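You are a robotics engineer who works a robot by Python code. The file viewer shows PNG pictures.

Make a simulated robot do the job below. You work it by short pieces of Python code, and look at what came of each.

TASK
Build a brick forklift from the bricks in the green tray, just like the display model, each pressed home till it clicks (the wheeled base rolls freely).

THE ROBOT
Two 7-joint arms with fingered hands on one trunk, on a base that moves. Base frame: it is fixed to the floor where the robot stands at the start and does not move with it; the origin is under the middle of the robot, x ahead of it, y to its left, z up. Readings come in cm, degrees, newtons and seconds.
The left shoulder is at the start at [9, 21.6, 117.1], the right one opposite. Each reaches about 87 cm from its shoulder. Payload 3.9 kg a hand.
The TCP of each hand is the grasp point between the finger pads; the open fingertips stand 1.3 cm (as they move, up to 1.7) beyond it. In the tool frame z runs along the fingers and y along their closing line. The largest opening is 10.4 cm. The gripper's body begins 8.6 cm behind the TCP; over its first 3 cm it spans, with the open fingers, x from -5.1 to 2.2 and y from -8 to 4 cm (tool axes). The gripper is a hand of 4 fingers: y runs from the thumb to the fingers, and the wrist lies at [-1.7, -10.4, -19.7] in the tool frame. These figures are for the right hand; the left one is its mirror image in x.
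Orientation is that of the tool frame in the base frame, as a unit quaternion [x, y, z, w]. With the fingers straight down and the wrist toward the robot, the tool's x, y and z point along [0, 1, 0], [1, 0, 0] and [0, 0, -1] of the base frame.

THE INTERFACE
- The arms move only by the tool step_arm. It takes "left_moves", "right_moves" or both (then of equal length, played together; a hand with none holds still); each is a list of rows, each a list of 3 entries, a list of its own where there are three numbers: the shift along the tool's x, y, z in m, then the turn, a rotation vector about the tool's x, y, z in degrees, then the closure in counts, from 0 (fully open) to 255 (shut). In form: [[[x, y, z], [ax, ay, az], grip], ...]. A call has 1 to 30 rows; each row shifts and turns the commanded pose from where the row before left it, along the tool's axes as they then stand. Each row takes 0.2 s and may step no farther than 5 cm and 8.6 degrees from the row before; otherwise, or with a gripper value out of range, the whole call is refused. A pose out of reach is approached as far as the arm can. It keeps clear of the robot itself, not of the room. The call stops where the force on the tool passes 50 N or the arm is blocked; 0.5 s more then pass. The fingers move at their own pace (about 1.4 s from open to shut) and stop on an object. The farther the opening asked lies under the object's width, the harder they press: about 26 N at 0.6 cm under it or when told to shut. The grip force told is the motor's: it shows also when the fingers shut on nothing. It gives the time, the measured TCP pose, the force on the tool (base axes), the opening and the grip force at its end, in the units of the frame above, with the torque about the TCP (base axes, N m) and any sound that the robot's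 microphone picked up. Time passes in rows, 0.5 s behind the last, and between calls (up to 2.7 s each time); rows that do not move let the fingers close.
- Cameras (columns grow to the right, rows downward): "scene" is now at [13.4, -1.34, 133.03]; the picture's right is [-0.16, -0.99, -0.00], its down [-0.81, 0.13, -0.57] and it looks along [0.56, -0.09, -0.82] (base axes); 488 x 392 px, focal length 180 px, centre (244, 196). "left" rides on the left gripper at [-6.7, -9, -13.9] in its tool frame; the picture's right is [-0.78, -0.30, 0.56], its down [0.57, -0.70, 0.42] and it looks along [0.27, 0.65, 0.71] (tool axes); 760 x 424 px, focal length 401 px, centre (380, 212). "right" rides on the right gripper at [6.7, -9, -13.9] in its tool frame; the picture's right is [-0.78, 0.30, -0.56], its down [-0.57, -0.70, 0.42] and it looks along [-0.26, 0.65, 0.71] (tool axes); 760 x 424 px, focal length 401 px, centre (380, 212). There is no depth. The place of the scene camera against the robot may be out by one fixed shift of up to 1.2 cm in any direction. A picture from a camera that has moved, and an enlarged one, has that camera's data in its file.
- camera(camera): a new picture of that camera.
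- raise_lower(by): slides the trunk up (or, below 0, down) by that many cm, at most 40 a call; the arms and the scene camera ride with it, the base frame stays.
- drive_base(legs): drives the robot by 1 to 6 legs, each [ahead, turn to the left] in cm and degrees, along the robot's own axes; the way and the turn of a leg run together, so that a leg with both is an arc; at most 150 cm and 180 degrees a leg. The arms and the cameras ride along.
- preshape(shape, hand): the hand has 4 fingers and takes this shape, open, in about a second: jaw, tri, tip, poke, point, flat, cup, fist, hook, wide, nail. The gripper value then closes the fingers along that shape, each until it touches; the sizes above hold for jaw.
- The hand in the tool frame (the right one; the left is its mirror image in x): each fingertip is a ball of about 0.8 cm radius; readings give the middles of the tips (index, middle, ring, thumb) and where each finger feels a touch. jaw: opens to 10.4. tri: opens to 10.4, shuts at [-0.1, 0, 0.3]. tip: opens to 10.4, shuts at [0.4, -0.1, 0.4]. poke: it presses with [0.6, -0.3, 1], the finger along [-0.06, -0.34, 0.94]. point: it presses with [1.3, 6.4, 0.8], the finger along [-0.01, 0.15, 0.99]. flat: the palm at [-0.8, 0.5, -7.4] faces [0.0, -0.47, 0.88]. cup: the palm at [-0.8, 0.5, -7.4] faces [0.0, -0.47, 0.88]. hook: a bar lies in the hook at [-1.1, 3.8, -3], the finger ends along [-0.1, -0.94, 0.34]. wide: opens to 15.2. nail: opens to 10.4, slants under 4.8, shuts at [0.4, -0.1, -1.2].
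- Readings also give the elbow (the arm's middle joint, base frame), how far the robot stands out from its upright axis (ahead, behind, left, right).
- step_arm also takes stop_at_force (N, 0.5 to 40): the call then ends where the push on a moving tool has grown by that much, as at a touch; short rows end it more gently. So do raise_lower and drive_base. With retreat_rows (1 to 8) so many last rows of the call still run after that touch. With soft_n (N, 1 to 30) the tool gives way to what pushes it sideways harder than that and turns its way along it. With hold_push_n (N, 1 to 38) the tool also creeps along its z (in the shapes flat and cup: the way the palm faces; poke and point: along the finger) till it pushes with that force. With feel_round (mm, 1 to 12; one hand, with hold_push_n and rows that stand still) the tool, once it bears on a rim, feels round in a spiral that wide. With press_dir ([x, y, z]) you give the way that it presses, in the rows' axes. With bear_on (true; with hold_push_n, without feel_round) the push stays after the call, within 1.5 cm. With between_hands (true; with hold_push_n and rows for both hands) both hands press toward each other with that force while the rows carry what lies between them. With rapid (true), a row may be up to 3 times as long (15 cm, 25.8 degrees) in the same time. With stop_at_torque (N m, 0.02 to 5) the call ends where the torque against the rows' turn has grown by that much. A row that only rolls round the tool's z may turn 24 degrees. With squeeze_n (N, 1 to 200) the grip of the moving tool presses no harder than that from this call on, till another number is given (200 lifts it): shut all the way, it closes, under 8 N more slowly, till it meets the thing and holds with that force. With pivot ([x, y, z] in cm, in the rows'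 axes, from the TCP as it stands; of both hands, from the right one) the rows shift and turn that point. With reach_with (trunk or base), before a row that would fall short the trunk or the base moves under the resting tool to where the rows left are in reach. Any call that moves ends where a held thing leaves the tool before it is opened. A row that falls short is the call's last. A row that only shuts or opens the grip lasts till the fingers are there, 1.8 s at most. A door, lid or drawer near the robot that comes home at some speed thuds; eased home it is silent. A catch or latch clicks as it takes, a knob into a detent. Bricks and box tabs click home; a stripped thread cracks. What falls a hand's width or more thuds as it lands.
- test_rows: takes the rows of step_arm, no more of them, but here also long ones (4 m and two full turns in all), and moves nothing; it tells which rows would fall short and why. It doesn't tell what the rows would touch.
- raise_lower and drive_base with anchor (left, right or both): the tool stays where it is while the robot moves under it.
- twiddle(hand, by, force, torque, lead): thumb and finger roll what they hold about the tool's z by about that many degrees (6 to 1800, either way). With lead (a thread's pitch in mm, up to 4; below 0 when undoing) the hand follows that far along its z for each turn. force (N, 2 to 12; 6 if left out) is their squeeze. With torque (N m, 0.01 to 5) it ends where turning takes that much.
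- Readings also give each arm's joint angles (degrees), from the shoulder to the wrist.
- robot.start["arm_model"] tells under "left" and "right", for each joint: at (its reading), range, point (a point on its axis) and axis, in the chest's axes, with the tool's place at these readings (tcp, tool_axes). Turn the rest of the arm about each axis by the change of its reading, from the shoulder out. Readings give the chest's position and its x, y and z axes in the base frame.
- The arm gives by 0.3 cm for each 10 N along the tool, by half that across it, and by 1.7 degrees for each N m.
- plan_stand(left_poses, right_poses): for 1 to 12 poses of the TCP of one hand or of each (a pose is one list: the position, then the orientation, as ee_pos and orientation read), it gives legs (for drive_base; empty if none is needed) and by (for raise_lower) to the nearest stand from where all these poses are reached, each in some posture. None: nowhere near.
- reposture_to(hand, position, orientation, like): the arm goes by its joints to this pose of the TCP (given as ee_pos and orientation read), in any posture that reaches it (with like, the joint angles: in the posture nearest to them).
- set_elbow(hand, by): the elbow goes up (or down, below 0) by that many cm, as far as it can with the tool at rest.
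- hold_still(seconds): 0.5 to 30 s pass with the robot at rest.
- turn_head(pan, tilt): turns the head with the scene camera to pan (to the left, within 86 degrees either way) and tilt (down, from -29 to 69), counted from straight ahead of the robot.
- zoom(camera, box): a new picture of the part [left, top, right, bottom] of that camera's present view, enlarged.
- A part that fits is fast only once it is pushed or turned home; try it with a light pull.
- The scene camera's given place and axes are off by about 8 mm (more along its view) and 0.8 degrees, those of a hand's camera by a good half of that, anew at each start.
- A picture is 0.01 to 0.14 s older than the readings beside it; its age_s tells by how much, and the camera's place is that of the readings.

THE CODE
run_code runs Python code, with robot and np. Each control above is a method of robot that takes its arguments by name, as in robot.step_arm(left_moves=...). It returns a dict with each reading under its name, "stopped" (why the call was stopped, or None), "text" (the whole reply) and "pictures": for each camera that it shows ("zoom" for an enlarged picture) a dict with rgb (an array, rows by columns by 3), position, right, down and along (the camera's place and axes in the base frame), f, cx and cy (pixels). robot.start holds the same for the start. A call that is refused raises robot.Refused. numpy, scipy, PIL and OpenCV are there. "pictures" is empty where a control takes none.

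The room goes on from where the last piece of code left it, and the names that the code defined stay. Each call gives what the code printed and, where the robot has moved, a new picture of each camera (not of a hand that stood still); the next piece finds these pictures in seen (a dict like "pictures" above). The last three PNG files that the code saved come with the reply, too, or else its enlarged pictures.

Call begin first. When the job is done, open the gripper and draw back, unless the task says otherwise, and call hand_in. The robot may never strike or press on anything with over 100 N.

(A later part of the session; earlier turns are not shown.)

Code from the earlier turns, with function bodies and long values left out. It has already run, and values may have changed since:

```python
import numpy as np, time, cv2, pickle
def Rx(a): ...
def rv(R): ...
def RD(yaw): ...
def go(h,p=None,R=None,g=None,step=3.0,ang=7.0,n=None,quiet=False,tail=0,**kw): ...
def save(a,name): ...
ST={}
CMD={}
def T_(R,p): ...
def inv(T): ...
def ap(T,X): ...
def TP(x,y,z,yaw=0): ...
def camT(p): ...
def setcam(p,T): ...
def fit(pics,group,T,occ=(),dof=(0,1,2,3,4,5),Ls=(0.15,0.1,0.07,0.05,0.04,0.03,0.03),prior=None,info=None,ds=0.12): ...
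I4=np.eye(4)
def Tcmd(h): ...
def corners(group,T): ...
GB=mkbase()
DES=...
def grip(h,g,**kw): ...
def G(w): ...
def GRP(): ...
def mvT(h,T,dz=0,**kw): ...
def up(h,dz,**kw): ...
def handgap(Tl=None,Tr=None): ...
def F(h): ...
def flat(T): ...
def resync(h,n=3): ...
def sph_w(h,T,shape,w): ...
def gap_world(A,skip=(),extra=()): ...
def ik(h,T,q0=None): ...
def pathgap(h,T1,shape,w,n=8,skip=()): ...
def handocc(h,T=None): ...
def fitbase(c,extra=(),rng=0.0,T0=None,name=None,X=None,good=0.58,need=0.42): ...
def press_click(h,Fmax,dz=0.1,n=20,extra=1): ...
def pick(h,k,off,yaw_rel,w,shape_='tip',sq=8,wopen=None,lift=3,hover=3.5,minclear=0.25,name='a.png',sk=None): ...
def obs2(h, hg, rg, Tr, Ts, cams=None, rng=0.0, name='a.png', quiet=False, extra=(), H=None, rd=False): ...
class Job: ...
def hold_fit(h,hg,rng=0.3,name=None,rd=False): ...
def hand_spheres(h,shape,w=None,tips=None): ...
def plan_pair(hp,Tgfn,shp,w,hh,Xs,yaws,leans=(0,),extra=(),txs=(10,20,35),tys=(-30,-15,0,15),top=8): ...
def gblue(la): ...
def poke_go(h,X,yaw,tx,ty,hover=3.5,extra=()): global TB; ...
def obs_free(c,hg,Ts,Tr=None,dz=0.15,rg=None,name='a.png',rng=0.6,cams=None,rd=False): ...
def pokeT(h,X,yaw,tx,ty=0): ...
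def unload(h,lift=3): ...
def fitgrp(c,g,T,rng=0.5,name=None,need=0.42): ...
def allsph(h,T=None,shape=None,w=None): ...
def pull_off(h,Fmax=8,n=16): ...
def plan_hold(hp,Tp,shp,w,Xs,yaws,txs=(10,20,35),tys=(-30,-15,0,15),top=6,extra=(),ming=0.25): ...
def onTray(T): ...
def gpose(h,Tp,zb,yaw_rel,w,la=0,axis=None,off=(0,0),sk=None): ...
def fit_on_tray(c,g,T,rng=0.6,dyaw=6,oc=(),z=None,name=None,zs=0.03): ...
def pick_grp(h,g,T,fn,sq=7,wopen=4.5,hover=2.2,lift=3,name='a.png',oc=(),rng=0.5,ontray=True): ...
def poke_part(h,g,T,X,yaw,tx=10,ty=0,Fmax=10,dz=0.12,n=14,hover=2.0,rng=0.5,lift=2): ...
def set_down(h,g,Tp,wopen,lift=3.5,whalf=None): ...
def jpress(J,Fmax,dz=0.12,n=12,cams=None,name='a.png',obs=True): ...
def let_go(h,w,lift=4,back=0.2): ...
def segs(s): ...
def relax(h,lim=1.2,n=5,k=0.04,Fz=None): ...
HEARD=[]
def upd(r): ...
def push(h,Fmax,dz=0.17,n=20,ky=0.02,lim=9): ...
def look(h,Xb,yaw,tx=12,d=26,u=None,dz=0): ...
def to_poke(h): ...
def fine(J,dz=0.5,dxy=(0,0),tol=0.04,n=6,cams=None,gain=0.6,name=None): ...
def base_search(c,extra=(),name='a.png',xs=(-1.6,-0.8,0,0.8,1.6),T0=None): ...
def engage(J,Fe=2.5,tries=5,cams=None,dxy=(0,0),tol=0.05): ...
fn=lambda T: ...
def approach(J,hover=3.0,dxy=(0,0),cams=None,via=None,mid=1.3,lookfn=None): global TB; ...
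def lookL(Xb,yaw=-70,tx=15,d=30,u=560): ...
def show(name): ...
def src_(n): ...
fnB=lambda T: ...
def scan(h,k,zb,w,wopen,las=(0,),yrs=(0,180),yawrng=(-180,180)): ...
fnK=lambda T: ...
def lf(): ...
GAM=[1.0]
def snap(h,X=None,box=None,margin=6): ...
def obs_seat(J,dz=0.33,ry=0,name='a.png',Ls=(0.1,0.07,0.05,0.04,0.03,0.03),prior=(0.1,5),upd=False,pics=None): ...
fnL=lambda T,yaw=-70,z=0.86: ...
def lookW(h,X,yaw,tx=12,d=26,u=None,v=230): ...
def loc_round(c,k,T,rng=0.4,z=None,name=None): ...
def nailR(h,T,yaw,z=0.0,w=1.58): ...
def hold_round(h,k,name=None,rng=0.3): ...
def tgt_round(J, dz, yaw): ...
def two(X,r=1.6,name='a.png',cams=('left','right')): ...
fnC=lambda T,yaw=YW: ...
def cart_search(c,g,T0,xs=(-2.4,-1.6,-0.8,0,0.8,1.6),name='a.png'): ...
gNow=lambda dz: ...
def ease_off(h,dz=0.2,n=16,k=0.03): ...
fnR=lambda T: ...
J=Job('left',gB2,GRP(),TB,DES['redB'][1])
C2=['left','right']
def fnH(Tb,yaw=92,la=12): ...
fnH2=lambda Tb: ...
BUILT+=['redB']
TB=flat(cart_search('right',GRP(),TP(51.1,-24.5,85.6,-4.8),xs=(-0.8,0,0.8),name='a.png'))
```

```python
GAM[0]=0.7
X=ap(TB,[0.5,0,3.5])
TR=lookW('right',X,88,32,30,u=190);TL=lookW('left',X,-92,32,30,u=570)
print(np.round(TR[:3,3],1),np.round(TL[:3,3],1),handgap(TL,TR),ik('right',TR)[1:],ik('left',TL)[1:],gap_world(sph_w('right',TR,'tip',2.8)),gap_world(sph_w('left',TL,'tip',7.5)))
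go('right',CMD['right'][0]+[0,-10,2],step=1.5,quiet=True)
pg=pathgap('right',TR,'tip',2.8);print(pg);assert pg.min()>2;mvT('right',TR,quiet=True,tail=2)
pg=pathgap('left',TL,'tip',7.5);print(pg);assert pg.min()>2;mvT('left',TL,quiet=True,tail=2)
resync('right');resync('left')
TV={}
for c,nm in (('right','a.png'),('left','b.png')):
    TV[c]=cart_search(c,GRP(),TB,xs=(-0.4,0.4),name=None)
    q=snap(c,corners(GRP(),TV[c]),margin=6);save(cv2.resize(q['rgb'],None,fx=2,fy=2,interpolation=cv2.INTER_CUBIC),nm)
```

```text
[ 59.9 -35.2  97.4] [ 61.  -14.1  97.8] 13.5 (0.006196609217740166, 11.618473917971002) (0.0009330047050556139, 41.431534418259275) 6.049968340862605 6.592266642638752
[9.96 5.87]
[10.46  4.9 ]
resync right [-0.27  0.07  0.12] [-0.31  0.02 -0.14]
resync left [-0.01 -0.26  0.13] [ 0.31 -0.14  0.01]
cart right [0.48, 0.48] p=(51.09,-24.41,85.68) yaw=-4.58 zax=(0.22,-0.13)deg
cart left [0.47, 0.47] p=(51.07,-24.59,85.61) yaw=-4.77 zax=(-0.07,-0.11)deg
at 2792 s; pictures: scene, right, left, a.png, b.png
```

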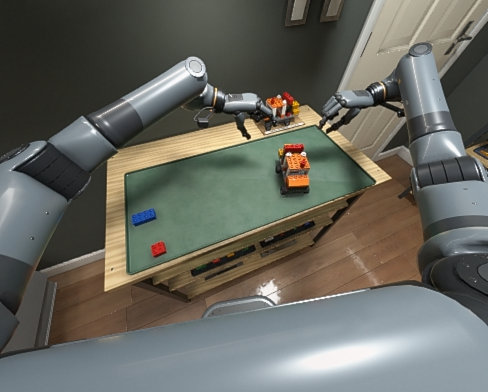

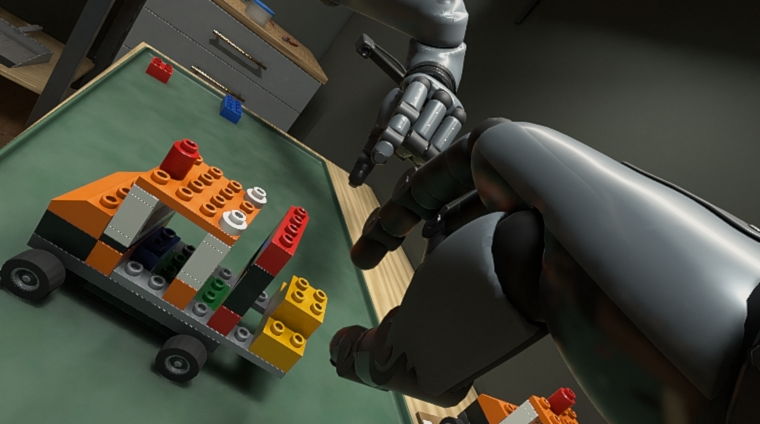

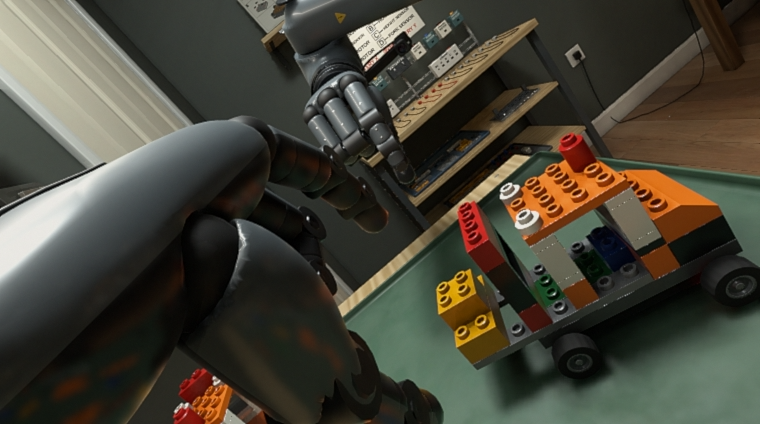

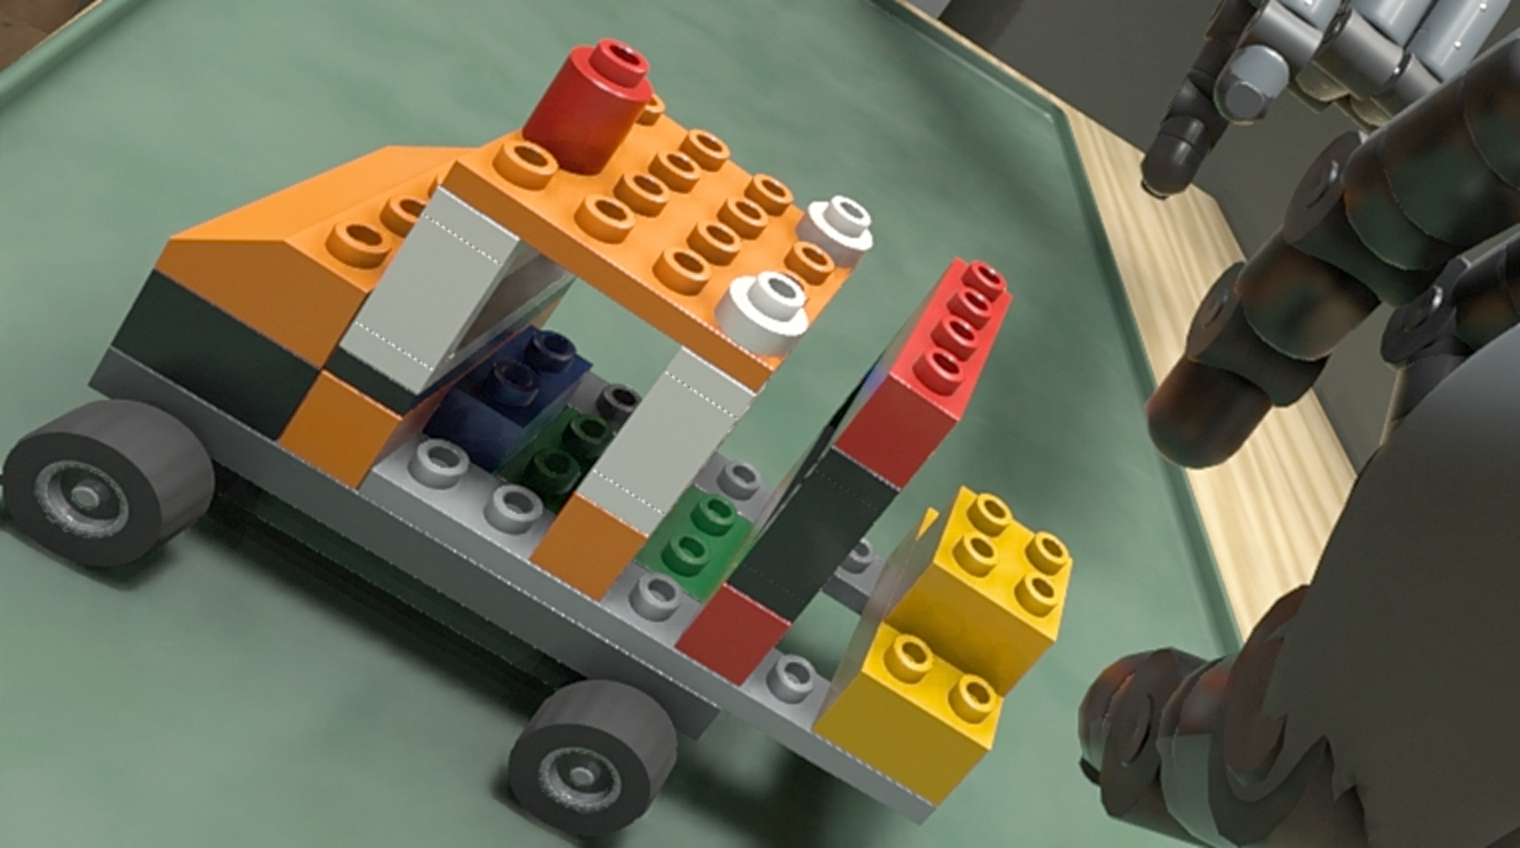

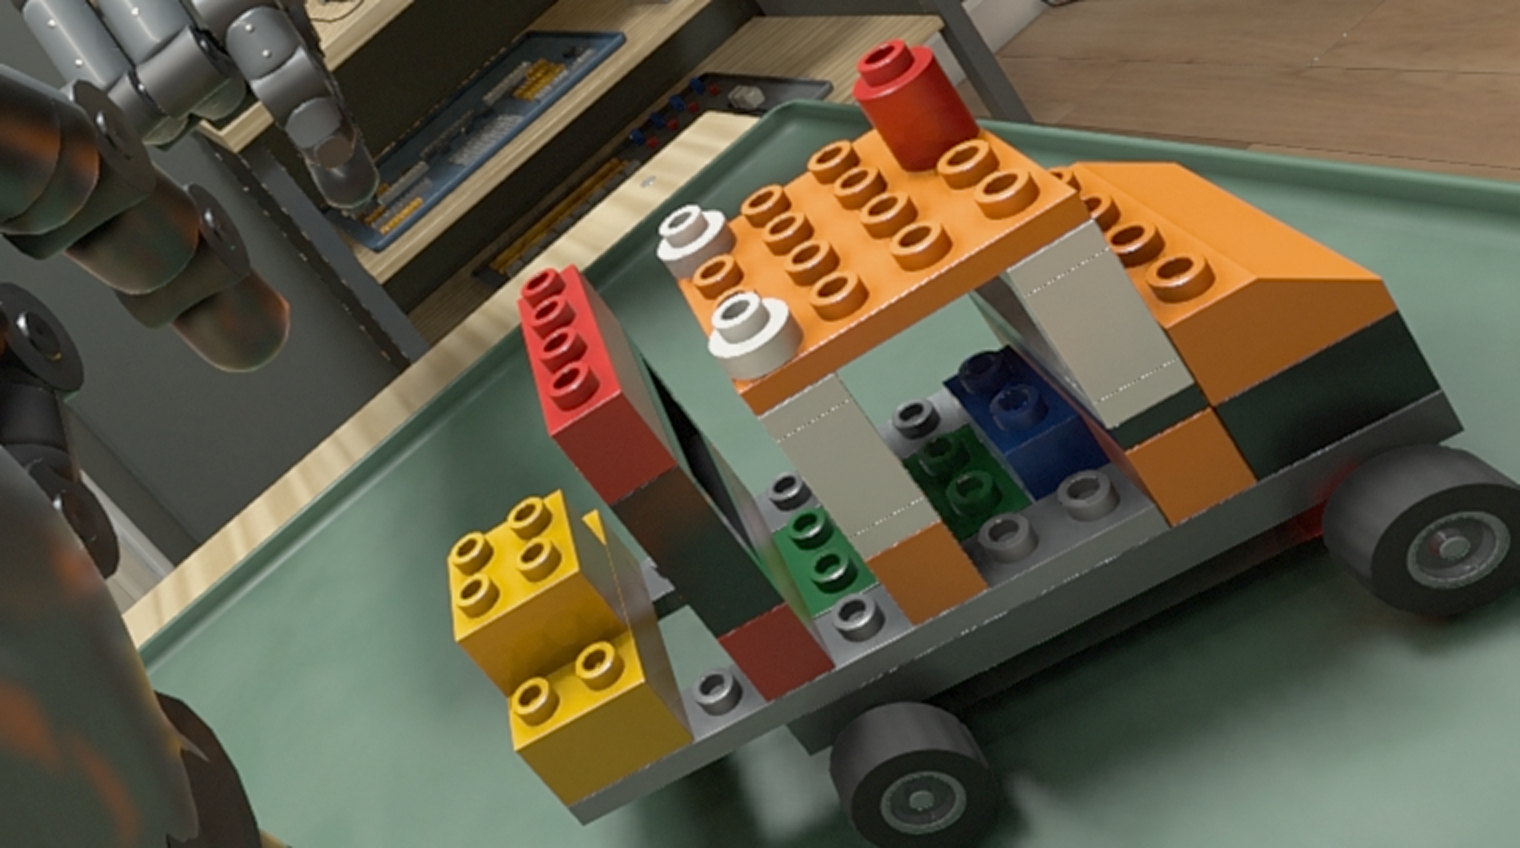

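```python
ims=[]
for c,s in (('right',-1),('left',1)):
    P=ap(TV[c],np.array([[-6.6,3.17*s,1.2],[-1.6,3.17*s,1.2],[-6.6,3.17*s,2.7],[-1.6,3.17*s,2.7]]))
    ims.append(cv2.resize(snap(c,P,margin=6)['rgb'],None,fx=2,fy=2,interpolation=cv2.INTER_CUBIC))
save(ims[0],'a.png');save(ims[1],'b.png')
# each part against its neighbourhood, in stereo
for kk in BUILT:
    g=[DES[kk]];rest=GB+[DES[j] for j in BUILT if j!=kk];pics=[]
    for c in ('right','left'):
        T=TV[c];cen=DES[kk][1][:3,3]
        q=snap(c,corners(g,T),margin=22);oc=[handocc(c,Tcmd(c))]
        Tl_=fit([q],rest,T,oc+[(DES[kk][0],T@DES[kk][1])],Ls=(0.1,0.07,0.05,0.04,0.03,0.03),prior=(0.1,0.3),ds=0.15)
        q=setcam(q,inv(Tl_)@camT(q));pics.append(q)
    inf={};rd=DES[kk][0].kind=='round'
    try:
        T=fit(pics,[(DES[kk][0],I4)],DES[kk][1],rest,Ls=(0.15,0.1,0.07,0.05,0.04,0.03,0.03),info=inf,prior=(0.3,5) if not rd else (0.3,0.3,0.3,5,5,0.01),ds=0.1)
        print(kk,np.round(T[:3,3]-DES[kk][1][:3,3],3),np.round(rv(T[:3,:3]@DES[kk][1][:3,:3].T),2),inf['inl'],inf['n'])
    except Exception as e: print(kk,e)
```

```text
orangeA [-0.   -0.    0.01] [ 0.01 -0.07  0.04] 0.97 297
green [-0.    0.01  0.  ] [-0.28  0.22  0.02] 0.71 557
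forkB [ 0.01 -0.01 -0.03] [-2.09 -0.09 -0.16] 0.68 714
forkA [-0.01 -0.04 -0.03] [-0.68 -0.31  0.09] 0.56 678
blue12 [ 0.01  0.03 -0.01] [ 0.74 -0.04 -0.04] 0.81 469
black24 [ 0.    0.06 -0.05] [ 0.5  -0.01 -0.43] 0.82 177
slope [-0.04 -0.02 -0.01] [-0.27  0.58 -0.01] 0.72 679
orangeB [-0.   -0.02 -0.06] [-0.19 -0.61 -0.  ] 0.87 221
redA [-0.01 -0.    0.01] [-0.05  0.39  0.01] 0.72 430
yel24 [0.01 0.01 0.01] [ 0.36 -0.45  0.02] 0.71 701
yel22 [ 0.01 -0.01 -0.01] [ 0.29 -0.34 -0.03] 0.77 776
plate14 [-0.    0.   -0.01] [0.36 0.57 0.02] 0.9 351
winA [ 0.01 -0.07 -0.01] [-0.44 -0.19  0.1 ] 0.94 327
winB [-0.02 -0.14 -0.  ] [-0.86  0.26  0.08] 0.79 397
winK [ 0.   -0.    0.01] [0.03 0.01 0.15] 0.71 544
roof [0.   0.03 0.  ] [-0.01 -0.37  0.02] 0.7 1663
beacon [ 0.01  0.01 -0.05] [ 0.02 -0.41 -0.  ] 0.72 269
lampA [ 0.   -0.02 -0.02] [ 0.77 -0.17 -0.  ] 0.67 224
lampB [ 0.    0.02 -0.04] [ 0.29 -0.55  0.  ] 0.66 223
redB [ 0.   -0.01  0.01] [ 0.33 -0.36  0.03] 0.8 952
at 2792 s; pictures: a.png, b.png
```

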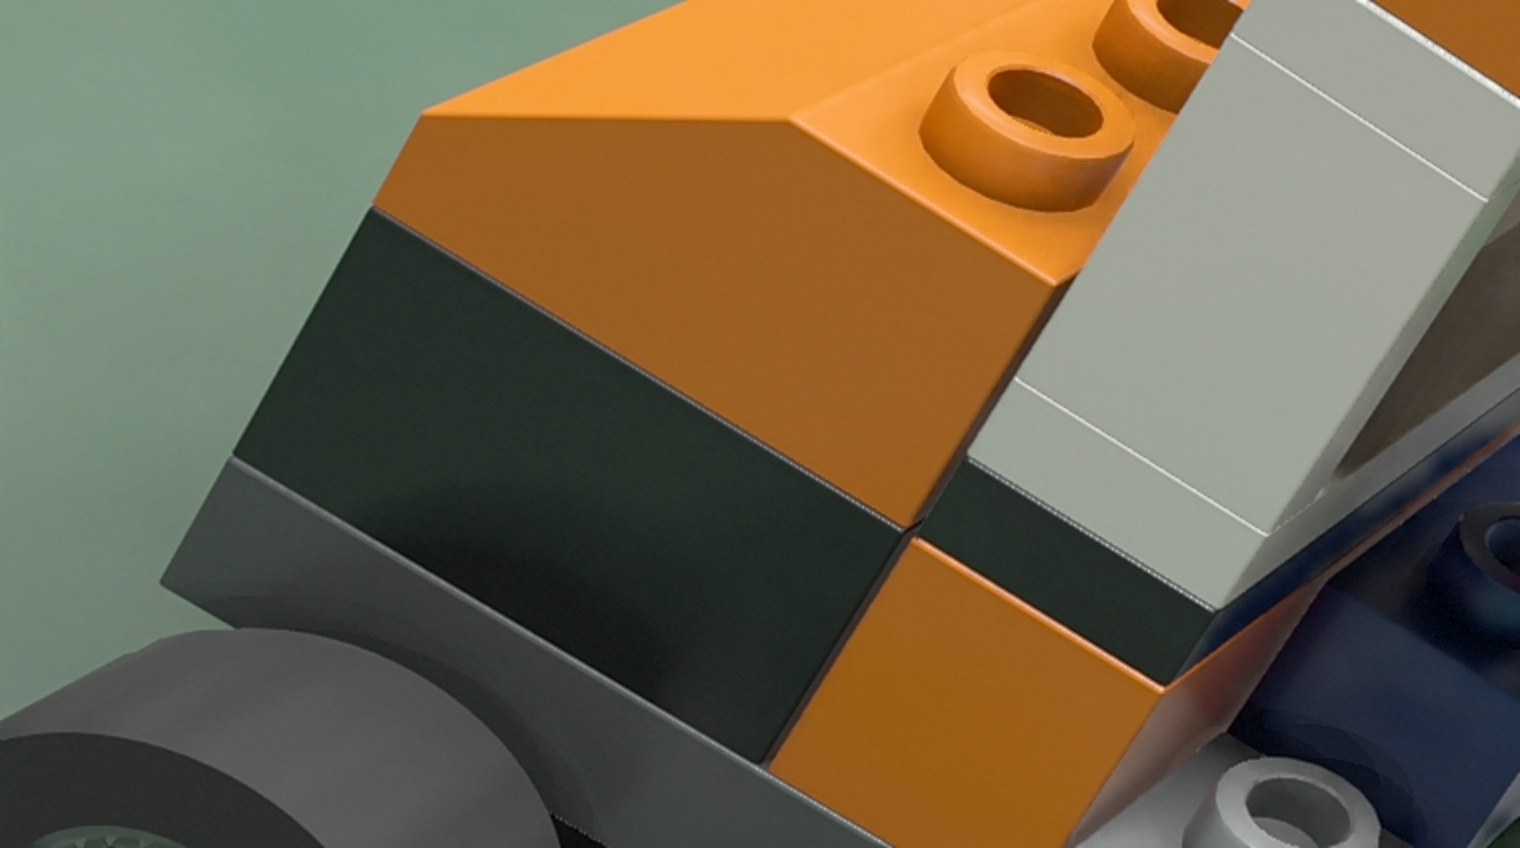

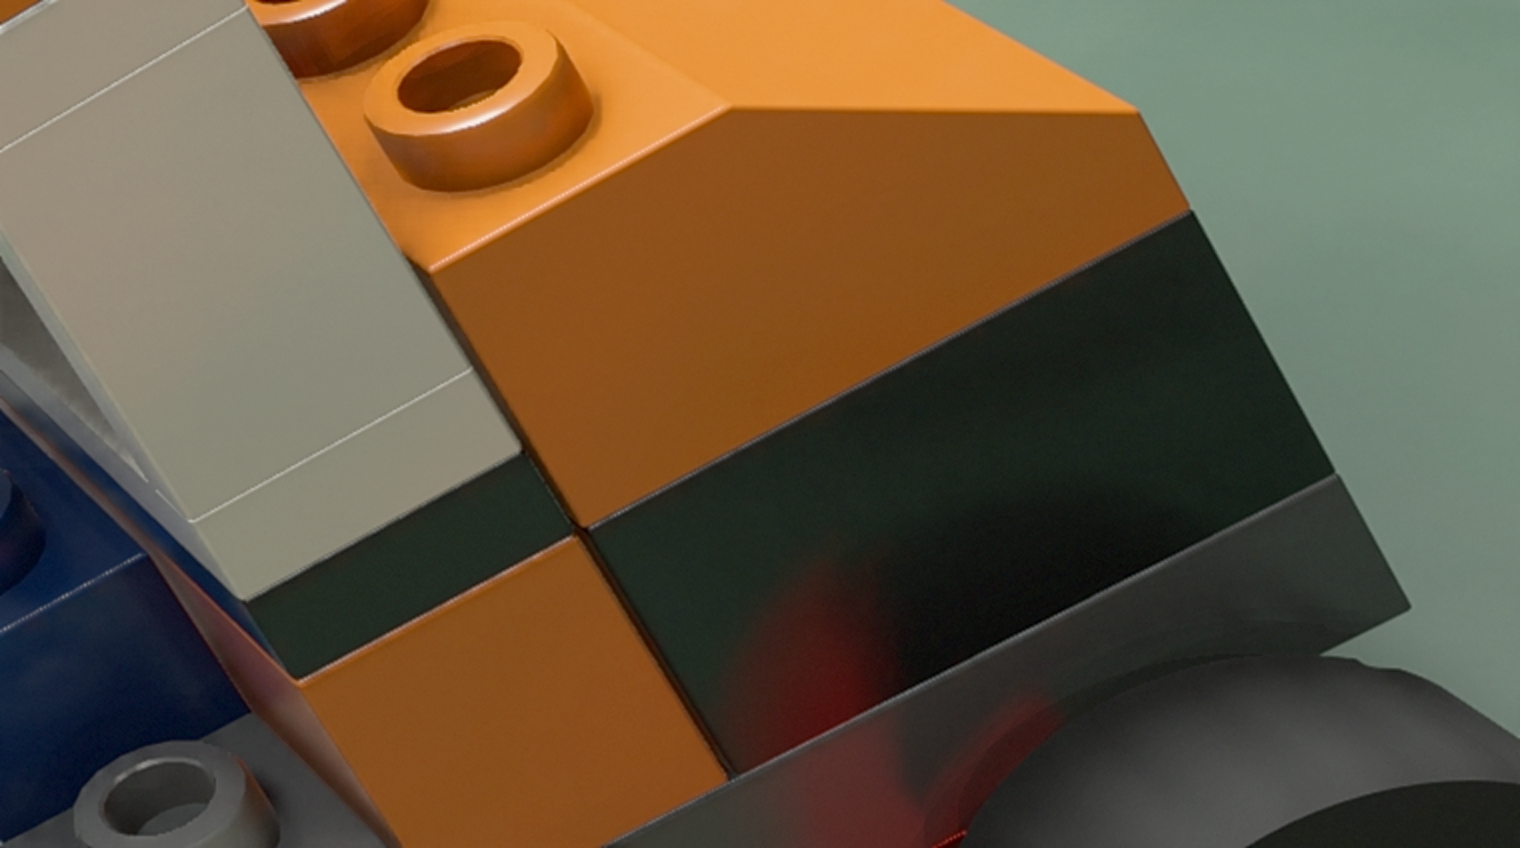

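```python
GAM[0]=1.0
TR=T_(RD(60)@Rx(-15),[52,-48,110]);TL=T_(RD(-60)@Rx(-15),[52,10,110])
print(ik('right',TR)[1:],ik('left',TL)[1:],pathgap('right',TR,'tip',2.8),pathgap('left',TL,'tip',7.5))
up('right',4,quiet=True);up('left',4,quiet=True)
mvT('right',TR,quiet=True,tail=1);mvT('left',TL,quiet=True,tail=1)
grip('right',0,tail=4,quiet=True);grip('left',0,tail=4,quiet=True)
r=robot.hold_still(seconds=3);print(ST['right_gripper_width'],ST['left_gripper_width'],r.get('heard'),HEARD[-2:])
p=robot.zoom(camera='scene',box=[100,80,390,290])['pictures']['zoom'];save(cv2.resize(p['rgb'],None,fx=2.4,fy=2.4,interpolation=cv2.INTER_CUBIC),'a.png')
```

```text
(0.0030138540254254736, 23.229704949640265) (0.0025223061952113273, 17.024364469586203) [14.81  8.22] [15.91  9.36]
9.55 9.66 None [(2566.4, 'click'), (2765.0, 'click')]
at 2810 s; pictures: scene, right, left, a.png
```

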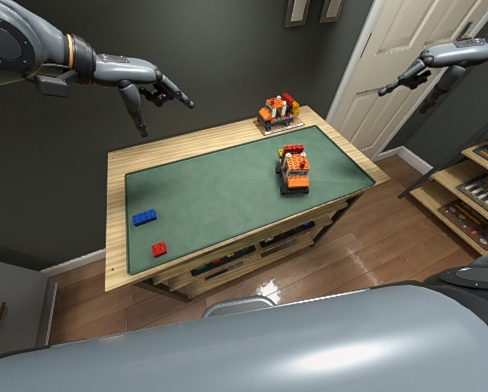

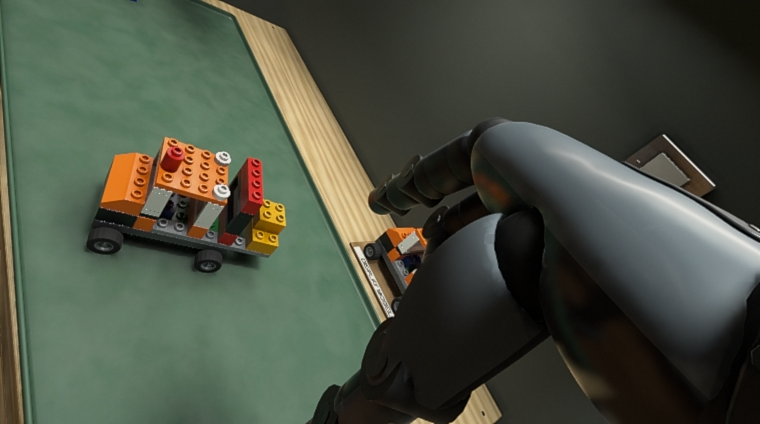

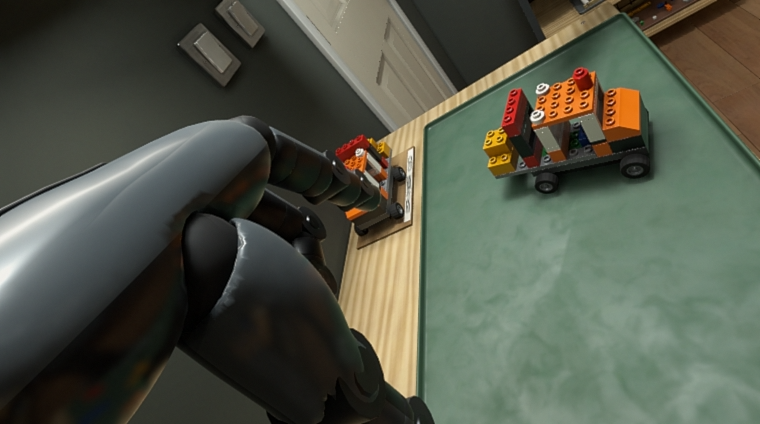

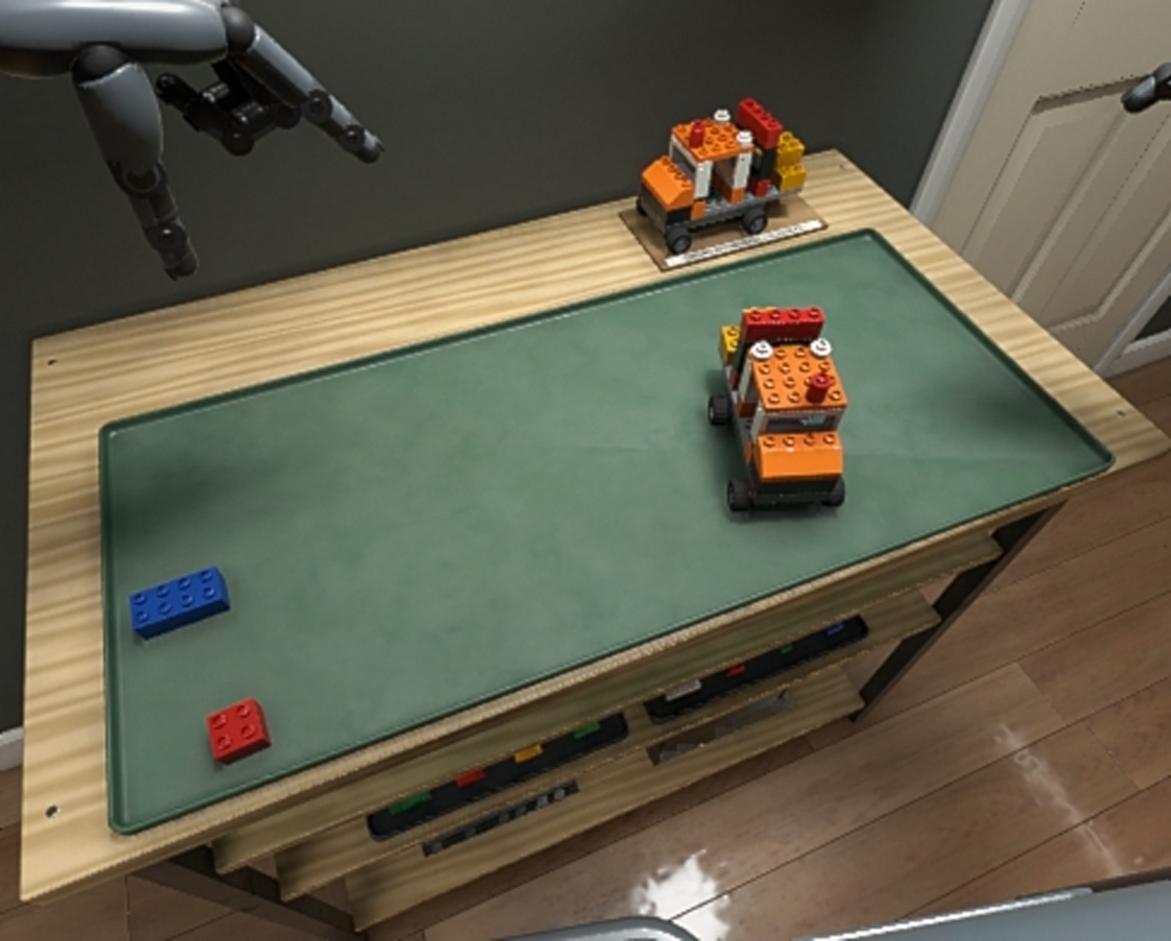

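Request:
hand_in()

```text
Handed in.
```

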